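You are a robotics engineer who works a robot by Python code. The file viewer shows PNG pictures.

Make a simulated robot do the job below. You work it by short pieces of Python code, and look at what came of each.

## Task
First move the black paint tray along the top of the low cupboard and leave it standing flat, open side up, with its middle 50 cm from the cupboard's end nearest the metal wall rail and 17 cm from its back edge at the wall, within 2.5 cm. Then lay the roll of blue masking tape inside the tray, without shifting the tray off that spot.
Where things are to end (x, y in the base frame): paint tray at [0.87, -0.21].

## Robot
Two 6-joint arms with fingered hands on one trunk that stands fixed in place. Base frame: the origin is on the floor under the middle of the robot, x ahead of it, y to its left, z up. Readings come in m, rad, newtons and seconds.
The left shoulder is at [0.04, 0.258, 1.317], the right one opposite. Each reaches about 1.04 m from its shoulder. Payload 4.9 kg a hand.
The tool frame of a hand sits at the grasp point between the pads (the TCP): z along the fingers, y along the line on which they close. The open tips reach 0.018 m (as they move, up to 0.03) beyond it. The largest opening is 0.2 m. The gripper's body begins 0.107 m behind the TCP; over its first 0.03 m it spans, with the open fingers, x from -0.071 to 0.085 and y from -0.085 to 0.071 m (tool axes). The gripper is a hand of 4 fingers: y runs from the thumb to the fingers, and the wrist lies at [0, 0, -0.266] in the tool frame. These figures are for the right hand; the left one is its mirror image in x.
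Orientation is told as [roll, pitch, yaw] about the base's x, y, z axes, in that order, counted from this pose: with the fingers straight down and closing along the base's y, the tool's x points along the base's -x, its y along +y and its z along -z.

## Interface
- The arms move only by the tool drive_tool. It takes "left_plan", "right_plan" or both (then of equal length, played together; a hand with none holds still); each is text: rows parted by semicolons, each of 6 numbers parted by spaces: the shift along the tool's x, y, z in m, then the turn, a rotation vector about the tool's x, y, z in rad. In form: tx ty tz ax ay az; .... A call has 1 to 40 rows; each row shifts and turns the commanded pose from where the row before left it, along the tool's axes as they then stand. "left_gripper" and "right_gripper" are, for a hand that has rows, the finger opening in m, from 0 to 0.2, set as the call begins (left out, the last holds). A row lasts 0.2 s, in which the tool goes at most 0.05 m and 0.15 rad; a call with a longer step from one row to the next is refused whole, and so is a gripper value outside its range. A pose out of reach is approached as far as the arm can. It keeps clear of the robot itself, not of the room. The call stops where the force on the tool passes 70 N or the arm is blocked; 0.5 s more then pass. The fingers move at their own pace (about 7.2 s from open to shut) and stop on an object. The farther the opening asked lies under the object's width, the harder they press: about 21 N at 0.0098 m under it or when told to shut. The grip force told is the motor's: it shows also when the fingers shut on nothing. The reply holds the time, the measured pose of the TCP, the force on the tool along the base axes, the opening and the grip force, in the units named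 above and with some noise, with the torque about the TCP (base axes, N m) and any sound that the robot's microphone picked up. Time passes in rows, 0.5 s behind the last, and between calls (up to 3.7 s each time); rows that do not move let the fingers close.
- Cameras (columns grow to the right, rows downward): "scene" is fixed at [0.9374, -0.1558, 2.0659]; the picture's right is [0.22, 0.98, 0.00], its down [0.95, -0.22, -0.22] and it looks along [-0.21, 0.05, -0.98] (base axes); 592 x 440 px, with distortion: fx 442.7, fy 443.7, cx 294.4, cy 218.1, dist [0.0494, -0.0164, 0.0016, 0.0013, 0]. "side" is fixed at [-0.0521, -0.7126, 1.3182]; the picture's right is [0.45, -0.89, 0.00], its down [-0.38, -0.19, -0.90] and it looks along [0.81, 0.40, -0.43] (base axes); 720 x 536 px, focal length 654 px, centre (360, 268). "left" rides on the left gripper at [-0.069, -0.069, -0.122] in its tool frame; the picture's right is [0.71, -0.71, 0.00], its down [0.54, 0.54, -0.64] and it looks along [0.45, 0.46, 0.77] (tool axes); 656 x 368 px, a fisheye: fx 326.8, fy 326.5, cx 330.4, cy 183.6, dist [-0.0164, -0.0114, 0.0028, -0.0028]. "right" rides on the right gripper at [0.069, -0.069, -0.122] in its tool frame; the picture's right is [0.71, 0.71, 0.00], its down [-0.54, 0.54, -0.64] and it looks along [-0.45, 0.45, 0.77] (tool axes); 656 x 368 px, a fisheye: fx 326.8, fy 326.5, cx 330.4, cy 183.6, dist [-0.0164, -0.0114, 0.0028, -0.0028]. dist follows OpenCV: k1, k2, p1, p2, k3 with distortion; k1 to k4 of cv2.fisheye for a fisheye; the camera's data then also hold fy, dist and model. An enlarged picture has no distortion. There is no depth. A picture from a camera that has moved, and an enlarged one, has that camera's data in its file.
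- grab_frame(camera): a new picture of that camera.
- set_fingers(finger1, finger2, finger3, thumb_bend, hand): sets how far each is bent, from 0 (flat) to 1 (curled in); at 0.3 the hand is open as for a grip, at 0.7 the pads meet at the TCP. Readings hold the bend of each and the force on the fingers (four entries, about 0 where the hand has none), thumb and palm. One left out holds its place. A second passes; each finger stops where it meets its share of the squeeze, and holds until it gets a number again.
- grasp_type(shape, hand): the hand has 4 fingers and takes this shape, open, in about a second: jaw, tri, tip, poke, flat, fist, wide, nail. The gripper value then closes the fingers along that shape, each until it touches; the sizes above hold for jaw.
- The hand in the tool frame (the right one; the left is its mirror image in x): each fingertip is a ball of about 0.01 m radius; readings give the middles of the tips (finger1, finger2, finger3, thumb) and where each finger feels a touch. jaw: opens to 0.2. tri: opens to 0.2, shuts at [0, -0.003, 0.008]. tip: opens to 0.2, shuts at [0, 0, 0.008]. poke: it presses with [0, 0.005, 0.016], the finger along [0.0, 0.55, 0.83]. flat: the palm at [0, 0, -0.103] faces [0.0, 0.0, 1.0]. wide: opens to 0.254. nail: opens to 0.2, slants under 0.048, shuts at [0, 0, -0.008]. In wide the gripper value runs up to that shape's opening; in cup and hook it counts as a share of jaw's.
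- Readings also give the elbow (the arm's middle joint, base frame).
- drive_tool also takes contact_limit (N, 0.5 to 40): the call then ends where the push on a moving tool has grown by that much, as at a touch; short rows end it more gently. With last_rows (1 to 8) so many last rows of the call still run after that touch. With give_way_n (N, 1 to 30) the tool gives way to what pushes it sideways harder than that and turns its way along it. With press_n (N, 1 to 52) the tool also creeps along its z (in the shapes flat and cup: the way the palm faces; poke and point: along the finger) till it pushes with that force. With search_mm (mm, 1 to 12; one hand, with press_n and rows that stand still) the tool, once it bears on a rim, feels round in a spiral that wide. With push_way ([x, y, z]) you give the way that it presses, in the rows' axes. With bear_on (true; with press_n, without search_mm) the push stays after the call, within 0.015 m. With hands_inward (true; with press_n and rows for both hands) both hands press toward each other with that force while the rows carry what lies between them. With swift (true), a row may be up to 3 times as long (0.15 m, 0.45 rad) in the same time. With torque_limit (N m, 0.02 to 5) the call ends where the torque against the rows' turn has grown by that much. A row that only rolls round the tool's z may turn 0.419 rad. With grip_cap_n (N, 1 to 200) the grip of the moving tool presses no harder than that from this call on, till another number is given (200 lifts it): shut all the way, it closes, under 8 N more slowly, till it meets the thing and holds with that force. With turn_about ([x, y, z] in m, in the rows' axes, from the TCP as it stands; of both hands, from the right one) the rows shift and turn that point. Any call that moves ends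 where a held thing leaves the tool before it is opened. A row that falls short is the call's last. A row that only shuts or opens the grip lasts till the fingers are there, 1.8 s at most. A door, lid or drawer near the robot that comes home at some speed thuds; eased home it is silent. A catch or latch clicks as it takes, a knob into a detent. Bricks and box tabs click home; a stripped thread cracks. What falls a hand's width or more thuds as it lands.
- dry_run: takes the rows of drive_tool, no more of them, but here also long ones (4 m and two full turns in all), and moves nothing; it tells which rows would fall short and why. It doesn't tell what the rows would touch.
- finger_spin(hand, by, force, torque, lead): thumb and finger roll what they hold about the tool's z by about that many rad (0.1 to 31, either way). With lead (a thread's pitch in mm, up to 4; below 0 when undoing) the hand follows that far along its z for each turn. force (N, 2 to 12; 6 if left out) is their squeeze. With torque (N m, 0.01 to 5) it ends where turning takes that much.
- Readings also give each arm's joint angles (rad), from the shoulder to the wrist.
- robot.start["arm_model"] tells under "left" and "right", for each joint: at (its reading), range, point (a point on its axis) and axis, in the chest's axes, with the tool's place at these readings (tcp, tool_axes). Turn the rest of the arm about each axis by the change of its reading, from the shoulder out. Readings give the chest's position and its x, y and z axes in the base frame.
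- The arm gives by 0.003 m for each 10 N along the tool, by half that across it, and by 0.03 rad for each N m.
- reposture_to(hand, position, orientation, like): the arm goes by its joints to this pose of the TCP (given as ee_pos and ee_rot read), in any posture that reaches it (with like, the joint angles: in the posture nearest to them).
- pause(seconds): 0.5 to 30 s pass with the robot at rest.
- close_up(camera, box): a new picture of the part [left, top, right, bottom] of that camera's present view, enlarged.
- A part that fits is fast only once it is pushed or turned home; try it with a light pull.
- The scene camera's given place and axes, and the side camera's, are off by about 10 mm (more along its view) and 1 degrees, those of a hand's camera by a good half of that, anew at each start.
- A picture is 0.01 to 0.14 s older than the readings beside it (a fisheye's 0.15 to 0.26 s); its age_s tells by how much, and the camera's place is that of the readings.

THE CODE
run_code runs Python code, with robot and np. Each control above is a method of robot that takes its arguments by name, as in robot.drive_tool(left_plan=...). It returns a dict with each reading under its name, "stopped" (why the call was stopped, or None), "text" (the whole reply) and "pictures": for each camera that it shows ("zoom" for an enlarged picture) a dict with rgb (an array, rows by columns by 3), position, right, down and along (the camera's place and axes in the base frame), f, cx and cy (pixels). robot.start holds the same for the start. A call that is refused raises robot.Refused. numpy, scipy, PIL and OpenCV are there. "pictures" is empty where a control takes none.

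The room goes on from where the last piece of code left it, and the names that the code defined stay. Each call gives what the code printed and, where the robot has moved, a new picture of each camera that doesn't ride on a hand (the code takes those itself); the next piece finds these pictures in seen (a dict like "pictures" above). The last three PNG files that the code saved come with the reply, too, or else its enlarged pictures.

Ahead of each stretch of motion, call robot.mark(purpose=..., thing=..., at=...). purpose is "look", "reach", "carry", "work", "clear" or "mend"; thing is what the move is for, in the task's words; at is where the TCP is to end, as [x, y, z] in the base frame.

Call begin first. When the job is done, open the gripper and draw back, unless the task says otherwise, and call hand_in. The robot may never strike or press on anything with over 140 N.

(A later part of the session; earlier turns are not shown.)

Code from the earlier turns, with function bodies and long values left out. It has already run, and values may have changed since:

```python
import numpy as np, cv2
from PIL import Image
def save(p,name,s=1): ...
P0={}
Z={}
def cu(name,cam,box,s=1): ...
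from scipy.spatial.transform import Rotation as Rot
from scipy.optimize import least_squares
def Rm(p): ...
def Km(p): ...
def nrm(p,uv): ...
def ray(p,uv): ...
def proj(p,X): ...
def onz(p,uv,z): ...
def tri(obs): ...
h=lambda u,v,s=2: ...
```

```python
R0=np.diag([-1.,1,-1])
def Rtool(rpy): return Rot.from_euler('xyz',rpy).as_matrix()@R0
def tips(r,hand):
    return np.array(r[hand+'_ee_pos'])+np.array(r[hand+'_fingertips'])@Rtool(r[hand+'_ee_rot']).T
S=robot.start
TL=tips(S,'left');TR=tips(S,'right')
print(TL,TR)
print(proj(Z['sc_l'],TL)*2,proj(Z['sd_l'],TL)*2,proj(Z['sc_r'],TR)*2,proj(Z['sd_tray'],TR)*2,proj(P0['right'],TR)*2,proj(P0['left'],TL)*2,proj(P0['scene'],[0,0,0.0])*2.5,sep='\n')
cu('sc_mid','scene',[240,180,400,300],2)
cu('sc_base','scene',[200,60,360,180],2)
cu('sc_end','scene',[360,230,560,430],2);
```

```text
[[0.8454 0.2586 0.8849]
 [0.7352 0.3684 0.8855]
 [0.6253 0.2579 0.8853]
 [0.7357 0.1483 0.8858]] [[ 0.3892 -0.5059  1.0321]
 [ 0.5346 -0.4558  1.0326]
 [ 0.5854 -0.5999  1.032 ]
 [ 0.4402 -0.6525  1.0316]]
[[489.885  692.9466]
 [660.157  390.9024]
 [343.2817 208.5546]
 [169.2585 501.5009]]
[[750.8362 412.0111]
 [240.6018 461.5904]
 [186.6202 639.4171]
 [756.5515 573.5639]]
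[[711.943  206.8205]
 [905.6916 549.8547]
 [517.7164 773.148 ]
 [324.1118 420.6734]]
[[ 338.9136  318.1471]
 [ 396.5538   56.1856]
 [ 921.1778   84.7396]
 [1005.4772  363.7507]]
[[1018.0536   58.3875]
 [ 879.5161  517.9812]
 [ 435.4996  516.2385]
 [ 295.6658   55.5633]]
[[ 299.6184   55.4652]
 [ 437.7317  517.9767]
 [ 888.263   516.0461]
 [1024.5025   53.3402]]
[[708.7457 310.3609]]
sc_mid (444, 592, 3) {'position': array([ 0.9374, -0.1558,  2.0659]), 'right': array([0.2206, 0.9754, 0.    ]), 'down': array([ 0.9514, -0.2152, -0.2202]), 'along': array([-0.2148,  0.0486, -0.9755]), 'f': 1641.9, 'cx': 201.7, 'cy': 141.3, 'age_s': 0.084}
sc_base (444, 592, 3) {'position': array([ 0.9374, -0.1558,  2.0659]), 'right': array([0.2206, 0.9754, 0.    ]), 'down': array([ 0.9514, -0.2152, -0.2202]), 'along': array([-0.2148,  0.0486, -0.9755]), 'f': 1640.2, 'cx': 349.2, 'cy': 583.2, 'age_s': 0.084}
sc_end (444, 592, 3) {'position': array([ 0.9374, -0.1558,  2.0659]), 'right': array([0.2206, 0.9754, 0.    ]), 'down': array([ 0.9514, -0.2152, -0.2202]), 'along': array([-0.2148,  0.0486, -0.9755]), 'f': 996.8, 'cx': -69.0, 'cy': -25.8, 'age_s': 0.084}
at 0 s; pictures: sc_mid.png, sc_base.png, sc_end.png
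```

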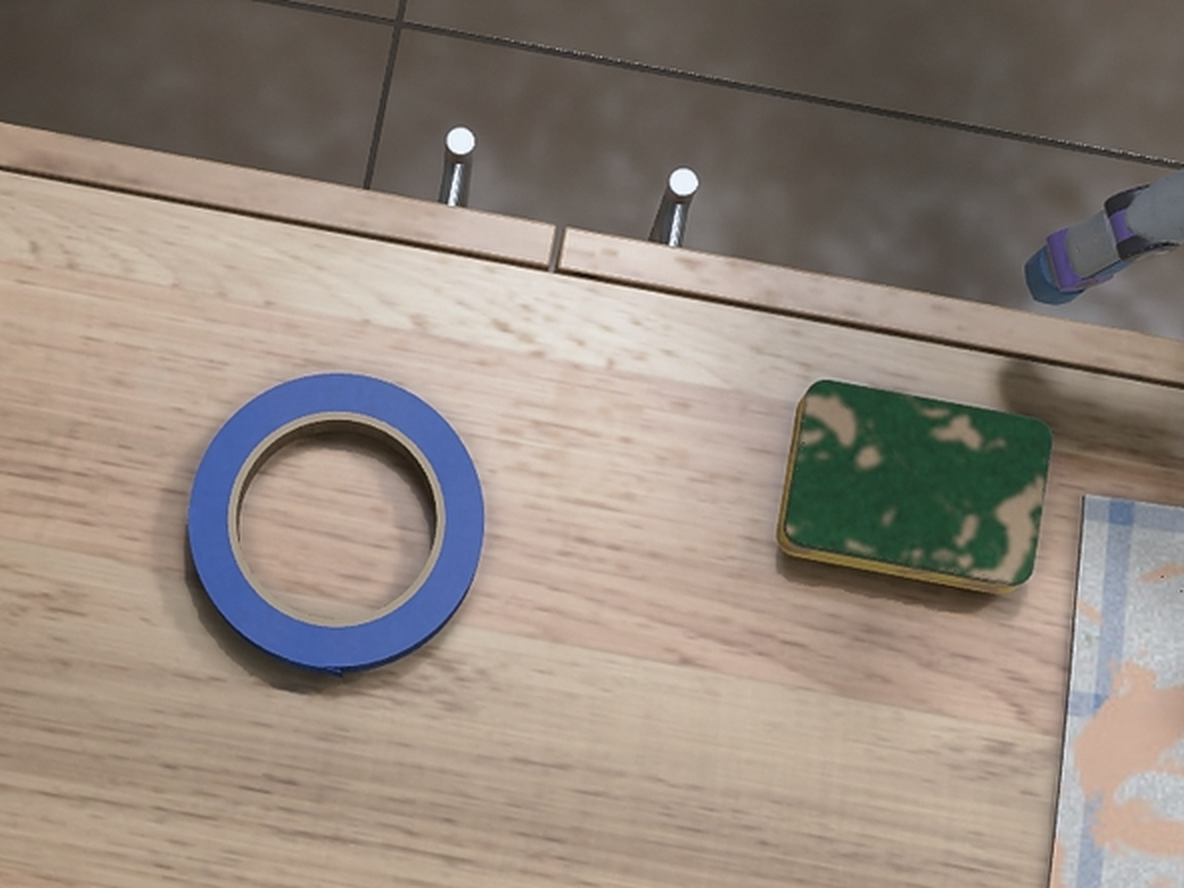

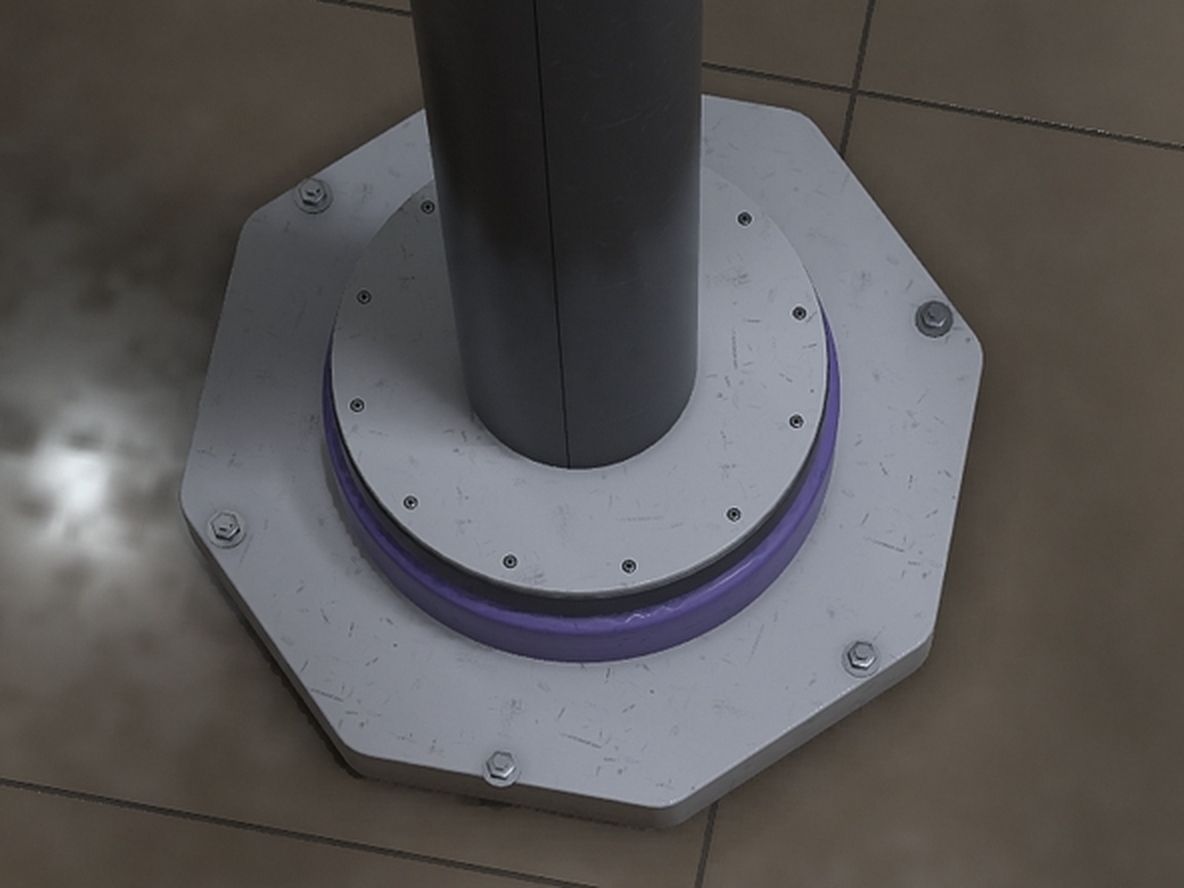

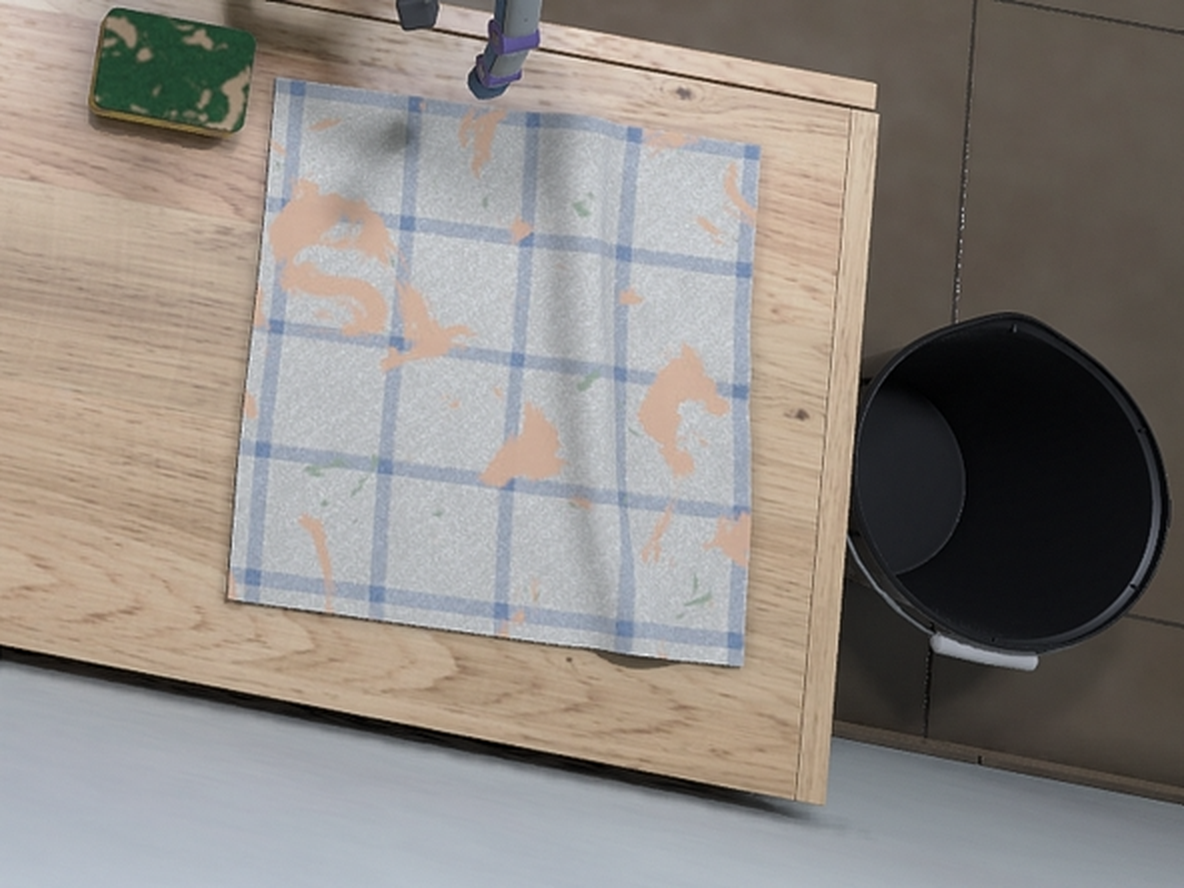

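```python
PIC={**{k:(v,'scene' if k.startswith('sc') else 'side') for k,v in Z.items()},'right0':(P0['right'],'right'),'left0':(P0['left'],'left'),'scene0':(P0['scene'],'scene'),'side0':(P0['side'],'side')}
known=[('sc_l',h(464,684),TL[0]),('sc_l',h(314,194),TL[2]),('sc_l',h(138,491),TL[3]),
('sd_l',h(724,427),TL[0]),('sd_l',h(207,486),TL[1]),('sd_l',h(135,664),TL[2]),('sd_l',h(721,597),TL[3]),
('sc_r',h(664,185),TR[0]),('sc_r',h(868,535),TR[1]),('sc_r',h(467,767),TR[2]),
('sd_tray',h(317,340),TR[0]),('sd_tray',h(1006,382),TR[3]),('sd_tray',h(910,97),TR[2]),
('right0',h(869,518),TR[1]),('right0',h(436,515),TR[2]),('left0',h(454,505),TL[1]),('left0',h(901,505),TL[2])]
ties={'BR':[('sc_tray',h(257,808)),('sd_tray',h(1345,480)),('right0',h(323,411))],
'split':[('sc_mid',h(555,226)),('sd_tape',h(279,771))],
'tape':[('sc_mid',h(336,520)),('sd_tape',h(922,585))],
'BL':[('sc_end',h(825,804)),('sd_l',h(1337,279))],
'FL':[('sc_l',h(1021,730)),('sd_l',h(358,486)),('left0',h(118,331))],
'FLd':[('sc_l',h(1018,687)),('sd_l',h(307,506)),('left0',h(139,354))],
'k1':[('sc_l',h(744,700)),('sd_l',h(499,571))],
'k2':[('sc_end',h(799,414)),('sd_l',h(886,400))],
'well':[('sc_tray',h(465,577)),('sd_tray',h(945,522)),('right0',h(487,371))],
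'handle':[('sc_mid',h(460,140)),('sd_tape',h(52,911))],
'cloth':[('sc_end',h(227,599)),('sd_tape',h(1110,72))],
'FRd':[('sc_r',h(762,511)),('sd_tray',h(548,1063))],
'g1':[('sc_tray',h(806,238)),('sd_tray',h(223,453)),('right0',h(863,353))],
'g2':[('sc_r',h(597,517)),('sd_tray',h(750,888))],
'g3':[('sc_r',h(924,569)),('sd_tray',h(389,645)),('right0',h(787,186))],
'spot':[('sc_tray',h(395,515)),('sd_tray',h(1013,609)),('right0',h(449,314))]}
flat=['BR','BL','FL','k1','k2']
cams=['scene','side','right','left']
def corr(p,c6):
    q=dict(p);R=Rm(p);Rn=Rot.from_rotvec(c6[3:]).as_matrix()@R
    q['position']=p['position']+c6[:3]@R;q['right'],q['down'],q['along']=Rn;return q
def BA():
    names=list(ties)
    X0=np.array([tri([(PIC[k][0],uv) for k,uv in ties[n]])[0] for n in names])
    def res(x,verbose=False):
        C=dict(zip(cams,x[:24].reshape(4,6)));zt=x[24];X=x[25:].reshape(-1,3);out=[]
        for c in cams:
            s=1 if c in('scene','side') else .6
            out+=list(C[c][:3]/(np.array([.008,.008,.015])*s))+list(C[c][3:]/(.015*s))
        def e(k,uv,P,sig,n=''):
            p,c=PIC[k];q=corr(p,C[c]);d=ray(q,uv)[0];v=P-q['position'];er=v-d*(v@d)
            if c in('left','right'): sig=max(sig,0.004*np.linalg.norm(v))
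            if verbose: print(n,k,er*1000)
            return list(er/sig)
        for k,uv,P in known: out+=e(k,uv,P,.002)
        for n,P in zip(names,X):
            for k,uv in ties[n]: out+=e(k,uv,P,.001,n)
            if n in flat: out.append((P[2]-zt)/.0007)
        return np.array(out)
    s=least_squares(res,np.r_[np.zeros(24),.8,X0.ravel()],loss='soft_l1',x_scale=.01)
    res(s.x,True)
    return dict(zip(cams,s.x[:24].reshape(4,6))),s.x[24],dict(zip(names,s.x[25:].reshape(-1,3)))
C,zt,PT=BA()
print(C,zt);[print(k,v) for k,v in PT.items()];
```

```text
sc_l [-0.3796 -0.5791 -0.1725]
 sc_l [ 1.5795  0.2358 -0.3456]
 sc_l [0.5006 1.077  0.1876]
 sd_l [-2.2253  1.249  -1.7991]
 sd_l [-1.2877  1.2975  0.9338]
 sd_l [ 1.2738 -0.8782 -0.0139]
 sd_l [-0.2272  0.3472  0.286 ]
 sc_r [ 1.2297 -0.445  -0.511 ]
 sc_r [-0.2274 -2.6173  0.8571]
 sc_r [-2.1277  0.1665  0.6613]
 sd_tray [0.4809 0.0877 0.7985]
 sd_tray [-0.3     1.3832 -0.2296]
 sd_tray [ 0.1771 -0.9013  0.033 ]
 right0 [ 0.9711 -0.9241  0.1452]
 right0 [-0.044   0.8387 -0.1473]
 left0 [ 0.0601 -0.2347 -0.3442]
 left0 [ 0.2096  0.1952 -0.191 ]
BR sc_tray [ 0.1124 -0.2144  0.0889]
BR sd_tray [-0.2254 -0.055  -0.3771]
BR right0 [0.6487 1.8244 0.0115]
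split sc_mid [ 0.4391 -0.6014 -0.1645]
split sd_tape [-0.4616  0.5824  0.1598]
tape sc_mid [-0.0138  0.0209  0.0025]
tape sd_tape [ 0.0138 -0.0209 -0.0025]
BL sc_end [ 0.0474 -0.2395 -0.0843]
BL sd_l [-0.0441  0.2428  0.3925]
FL sc_l [-0.0362 -0.2005 -0.1078]
FL sd_l [-0.0368 -0.0009 -0.0708]
FL left0 [0.2175 0.6347 1.074 ]
FLd sc_l [ 0.2475 -0.1496 -0.0906]
FLd sd_l [-0.1506  0.1944  0.1966]
FLd left0 [-0.2581 -0.1207 -0.2903]
k1 sc_l [ 0.1438 -0.189  -0.0924]
k1 sd_l [-0.1444  0.1888  0.1556]
k2 sc_end [-0.1796  0.3723  0.1491]
k2 sd_l [ 0.1812 -0.3734 -0.4282]
well sc_tray [-0.0293  0.2171 -0.0734]
well sd_tray [-0.0216  0.1832  0.0057]
well right0 [ 0.183  -2.4065  0.2749]
handle sc_mid [-1.083  40.8676  3.7757]
handle sd_tape [ 4.3769 -4.2622 -0.4166]
cloth sc_end [-0.3035  0.5184  0.0417]
cloth sd_tape [ 0.3176 -0.5076 -0.0404]
FRd sc_r [-0.3619  0.8869 -0.1408]
FRd sd_tray [ 0.3652 -0.9078  0.0647]
g1 sc_tray [ 0.2161 -0.3384 -0.0018]
g1 sd_tray [-0.121   0.1245 -0.0724]
g1 right0 [-0.2741  0.6056  0.2327]
g2 sc_r [ 0.21   -0.5445  0.1194]
g2 sd_tray [-0.2083  0.5524 -0.0967]
g3 sc_r [ 0.482  -0.4193 -0.0674]
g3 sd_tray [-0.0156  0.5308  0.2537]
g3 right0 [-0.9259 -0.1469 -0.3675]
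spot sc_tray [-0.118   0.2908 -0.0882]
spot sd_tray [ 0.063  -0.3184  0.0436]
spot right0 [0.1905 0.08   0.1406]
{'scene': array([ 0.0039,  0.005 ,  0.0078, -0.0006, -0.0079, -0.0003]), 'side': array([ 0.0044,  0.0006,  0.0124, -0.0067, -0.0017, -0.0009]), 'right': array([ 0.0006, -0.0017, -0.0091, -0.0019, -0.0051,  0.006 ]), 'left': array([-0.0042,  0.0034, -0.003 ,  0.0028,  0.0068,  0.008 ])} 0.8005865510650038
BR [ 0.821  -0.7372  0.8007]
split [ 0.657  -0.0171  0.7987]
tape [ 0.7557 -0.1268  0.8258]
BL [1.2973 0.3595 0.8004]
FL [0.9145 0.5275 0.8005]
FLd [0.8958 0.5343 0.7978]
k1 [0.874  0.4099 0.8006]
k2 [1.08   0.4178 0.8007]
well [ 0.7202 -0.606   0.8042]
handle [ 0.6084 -0.0027  0.7848]
cloth [1.1053 0.0445 0.8074]
FRd [ 0.4212 -0.5637  0.7982]
g1 [ 0.5812 -0.3769  0.8492]
g2 [ 0.4375 -0.6088  0.8663]
g3 [ 0.4891 -0.4821  0.866 ]
spot [ 0.6765 -0.6395  0.8052]
at 0 s; pictures: none, as the robot has not moved
```

```python
import io,contextlib
ties['handle']=[('sc_mid',h(683,182)),('sd_tape',h(52,911))]
with contextlib.redirect_stdout(io.StringIO()): C,zt,PT=BA()
print(C,zt);[print(k,v) for k,v in PT.items()]
Q=lambda k:corr(PIC[k][0],C[PIC[k][1]])
eu=(PT['BL']-PT['BR']);eu[2]=0;print('len',np.linalg.norm(eu));eu/=np.linalg.norm(eu)
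ev=np.array([-eu[1],eu[0],0]) # toward the front
O=PT['BR'].copy();O[2]=0
ez=np.array([0,0,1.])
print(eu,ev,np.arctan2(-eu[0],eu[1]))
W=lambda u,v,z=0:O+u*eu+v*ev+z*ez
UV=lambda X:(np.array(X)-O)@np.array([eu,ev,ez]).T
print('target',W(.5,.17),UV([.87,-.21,0]))
for k,v in PT.items(): print(k,UV(v))
def ortho(p,z,u0,u1,v0,v1,res=.0005,grid=.05):
    us=np.arange(u0,u1,res);vs=np.arange(v1,v0,-res)
    U,V=np.meshgrid(us,vs);X=O+U.reshape(-1,1)*eu+V.reshape(-1,1)*ev+z*ez
    uv=proj(p,X).reshape(len(vs),len(us),2).astype(np.float32)-0.5
    im=cv2.remap(np.asarray(p['rgb']).astype(np.uint8),uv[...,0],uv[...,1],cv2.INTER_CUBIC)
    im=(255*(im/255.)**.7).astype(np.uint8)
    if grid:
        for u in np.arange(np.ceil(u0/grid)*grid,u1,grid):
            x=int(round((u-u0)/res));cv2.line(im,(x,0),(x,len(vs)),(0,255,255),1);cv2.putText(im,'%.2f'%u,(x+2,12),0,.45,(255,255,0),1)
        for v in np.arange(np.ceil(v0/grid)*grid,v1,grid):
            y=int(round((v1-v)/res));cv2.line(im,(0,y),(len(us),y),(0,255,255),1);cv2.putText(im,'%.2f'%v,(2,y-2),0,.45,(255,255,0),1)
    return im
Image.fromarray(ortho(Q('sc_tray'),.865,-.1,.35,.08,.48,.0004)).save('o1.png')
Image.fromarray(ortho(Q('sd_tray'),.865,-.1,.35,.08,.48,.0004)).save('o2.png')
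Image.fromarray(ortho(Q('sd_tray'),.802,-.1,.35,.08,.48,.0004)).save('o3.png')
```

```text
{'scene': array([ 0.0026,  0.0006,  0.0078,  0.0033, -0.0088,  0.    ]), 'side': array([ 0.0038, -0.0002,  0.0105, -0.0057, -0.0024, -0.0013]), 'right': array([ 0.0007, -0.0016, -0.0091, -0.0024, -0.0042,  0.0057]), 'left': array([-0.0041,  0.0034, -0.0031,  0.0027,  0.007 ,  0.0075])} 0.7998372596952148
BR [ 0.8215 -0.7381  0.7999]
split [ 0.6573 -0.0169  0.7982]
tape [ 0.756  -0.1268  0.8253]
BL [1.2989 0.3605 0.7996]
FL [0.915  0.5284 0.7998]
FLd [0.8963 0.535  0.7972]
k1 [0.8745 0.4105 0.7999]
k2 [1.0809 0.4187 0.8   ]
well [ 0.7207 -0.6065  0.8034]
handle [0.641  0.0435 0.7544]
cloth [1.1062 0.0447 0.8066]
FRd [ 0.4217 -0.5638  0.7967]
g1 [ 0.5815 -0.3768  0.8486]
g2 [ 0.438  -0.609   0.8653]
g3 [ 0.4894 -0.4821  0.8652]
spot [ 0.677  -0.64    0.8043]
len 1.1978637175227644
[0.3985 0.9172 0.    ] [-0.9172  0.3985  0.    ] -0.40988340815598007
target [ 0.8649 -0.2118  0.    ] [0.5037 0.166  0.    ]
BR [0.     0.     0.7999]
split [0.5961 0.4381 0.7982]
tape [0.5346 0.3038 0.8253]
BL [ 1.1979 -0.      0.7996]
FL [1.1988 0.419  0.7998]
FLd [1.1974 0.4388 0.7972]
k1 [1.0746 0.4092 0.7999]
k2 [1.1643 0.2231 0.8   ]
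well [0.0805 0.145  0.8034]
handle [0.6449 0.4771 0.7544]
cloth [0.8315 0.0509 0.8066]
FRd [0.0005 0.4362 0.7967]
g1 [0.2357 0.3641 0.8486]
g2 [-0.0344  0.4033  0.8653]
g3 [0.1025 0.4067 0.8652]
spot [0.0324 0.1716 0.8043]
at 0 s; pictures: o1.png, o2.png, o3.png
```

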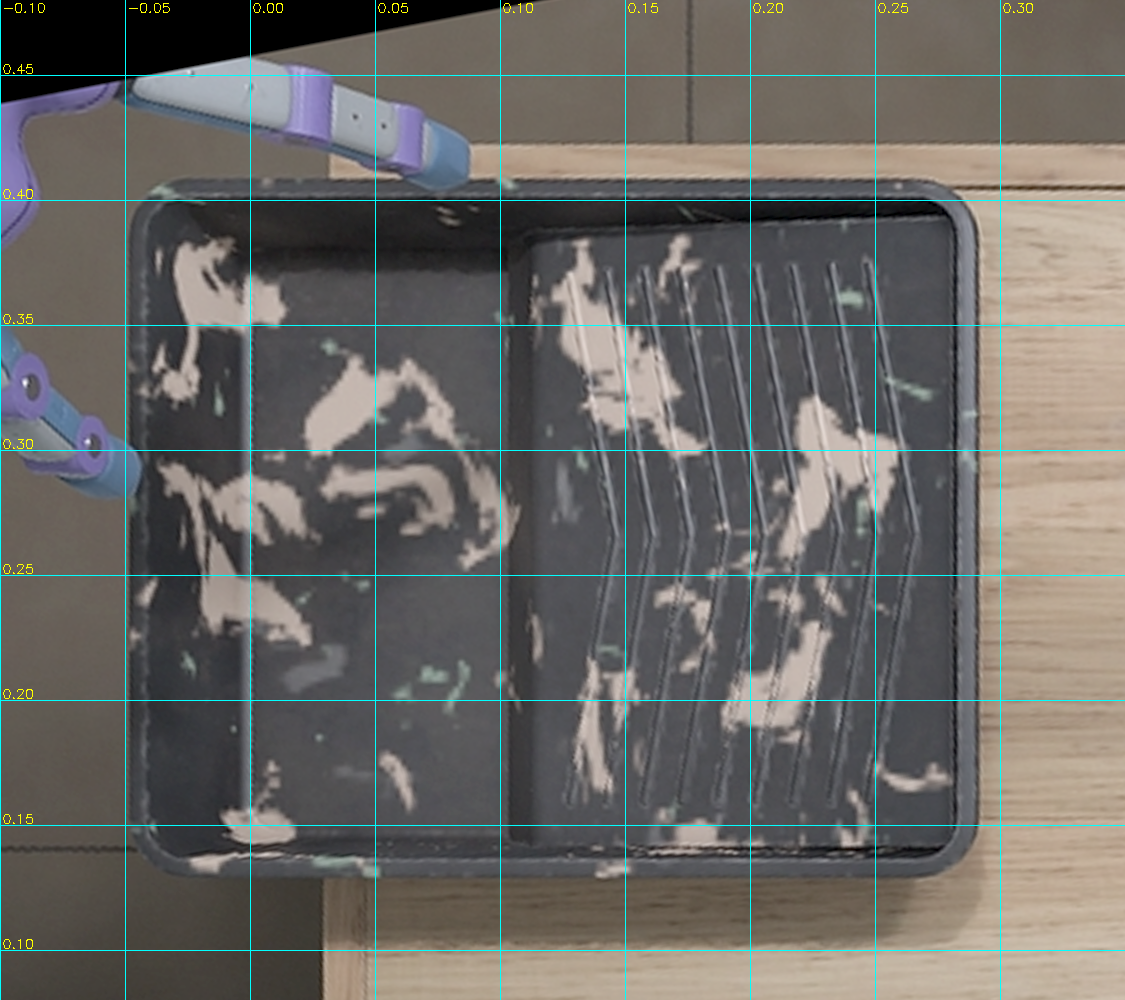

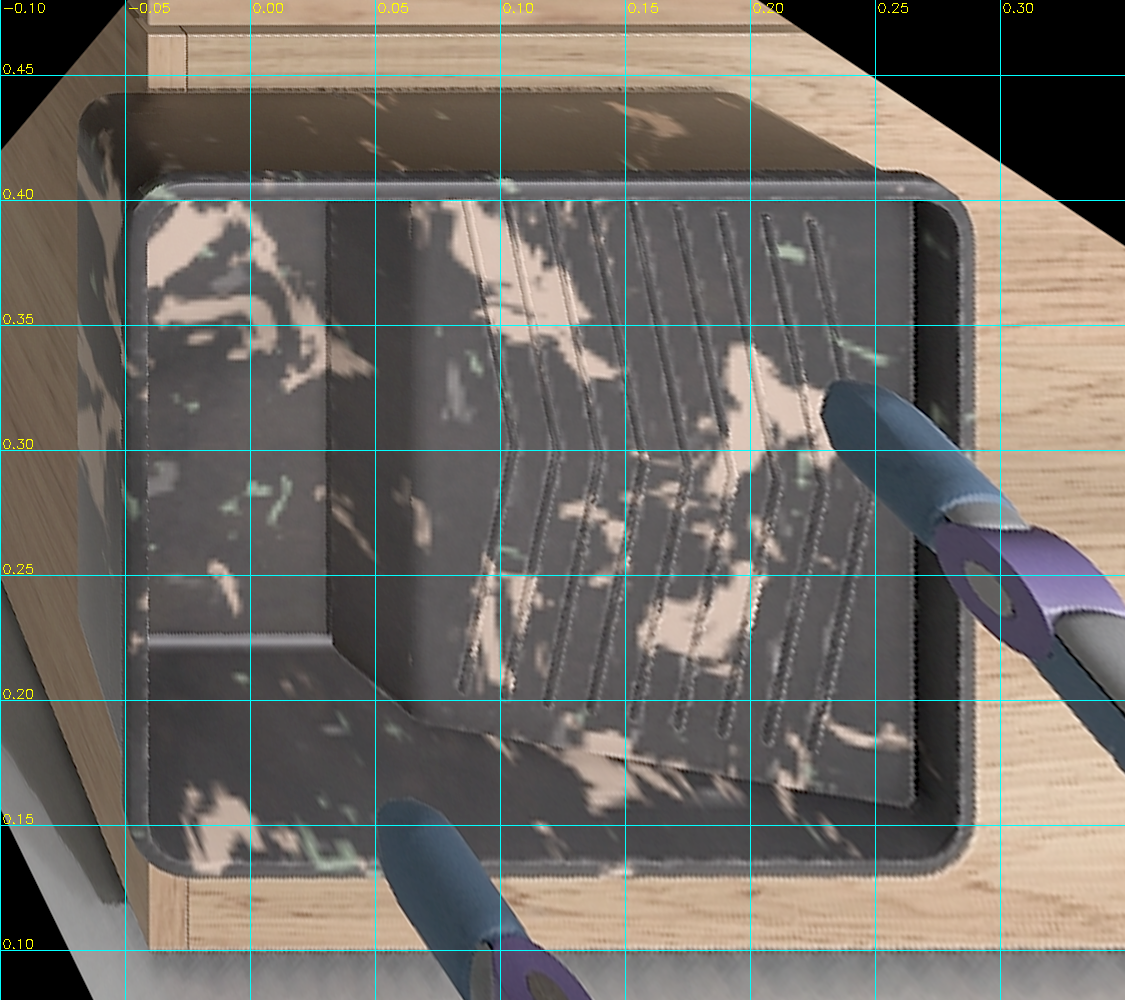

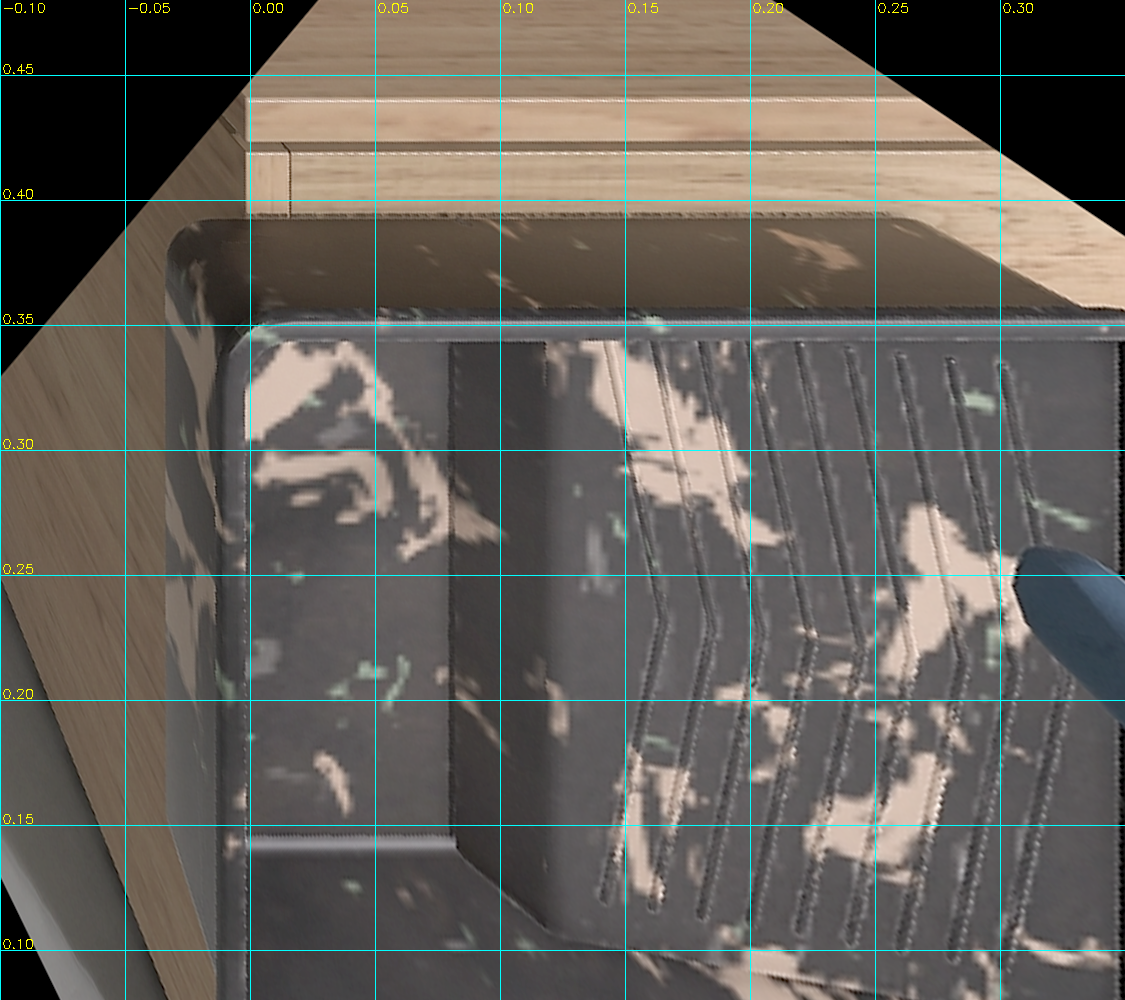

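```python
Image.fromarray(ortho(Q('sc_tray'),.8035,-.1,.15,.12,.42,.0003,.02)).save('o1.png')
Image.fromarray(ortho(Q('sc_mid'),.825,.44,.86,.2,.46,.0003,.02)).save('o2.png')
Image.fromarray(ortho(Q('sd_tape'),.825,.44,.86,.2,.46,.0003,.02)).save('o3.png')
def onplane(p,uv,P,n):
    d=ray(p,uv)[0];return p['position']+d*((P-p['position'])@n)/(d@n)
# ramp profile along the far wall
for uv,v in [((945,522),.145),((918,445),.142),((572,212),.139)]:
    print(UV(onplane(Q('sd_tray'),h(*uv),W(0,v),ev)))
print('rib tips',UV(tri([(Q('sc_tray'),h(597,374)),(Q('sd_tray'),h(615,512))])[0]),UV(tri([(Q('sc_tray'),h(823,214)),(Q('sd_tray'),h(180,457))])[0]))
# finger joints (thumb of the right hand)
Rr=Rtool(S['right_ee_rot']);pr=np.array(S['right_ee_pos'])
for uv in [(941,97),(976,281)]:
    print((onplane(Q('sd_tray'),h(*uv),pr+Rr[:,0]*.011,Rr[:,0])-pr)@Rr)
Rl=Rtool(S['left_ee_rot']);pl=np.array(S['left_ee_pos'])
for uv,o in [((168,429),-.011),((155,575),-.011),((212,215),0)]:
    print((onplane(Q('sd_l'),h(*uv),pl+Rl[:,1]*o,Rl[:,1])-pl)@Rl)
print('skirting',UV(onz(Q('sc_tray'),[h(270,716),h(0,668)],0)))
```

```text
[0.0802 0.145  0.8035]
[0.0978 0.142  0.8274]
[0.2801 0.139  0.852 ]
rib tips [0.1348 0.2683 0.8342] [0.2421 0.3791 0.8502]
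[ 0.011  -0.0929 -0.0596]
[ 0.011  -0.108  -0.0205]
[ 0.094  -0.011  -0.0584]
[ 0.1079 -0.011  -0.0196]
[ 0.0579 -0.     -0.109 ]
skirting [[-0.382   0.0006  0.    ]
 [-0.6374 -0.0033  0.    ]]
at 0 s; pictures: o1.png, o2.png, o3.png
```

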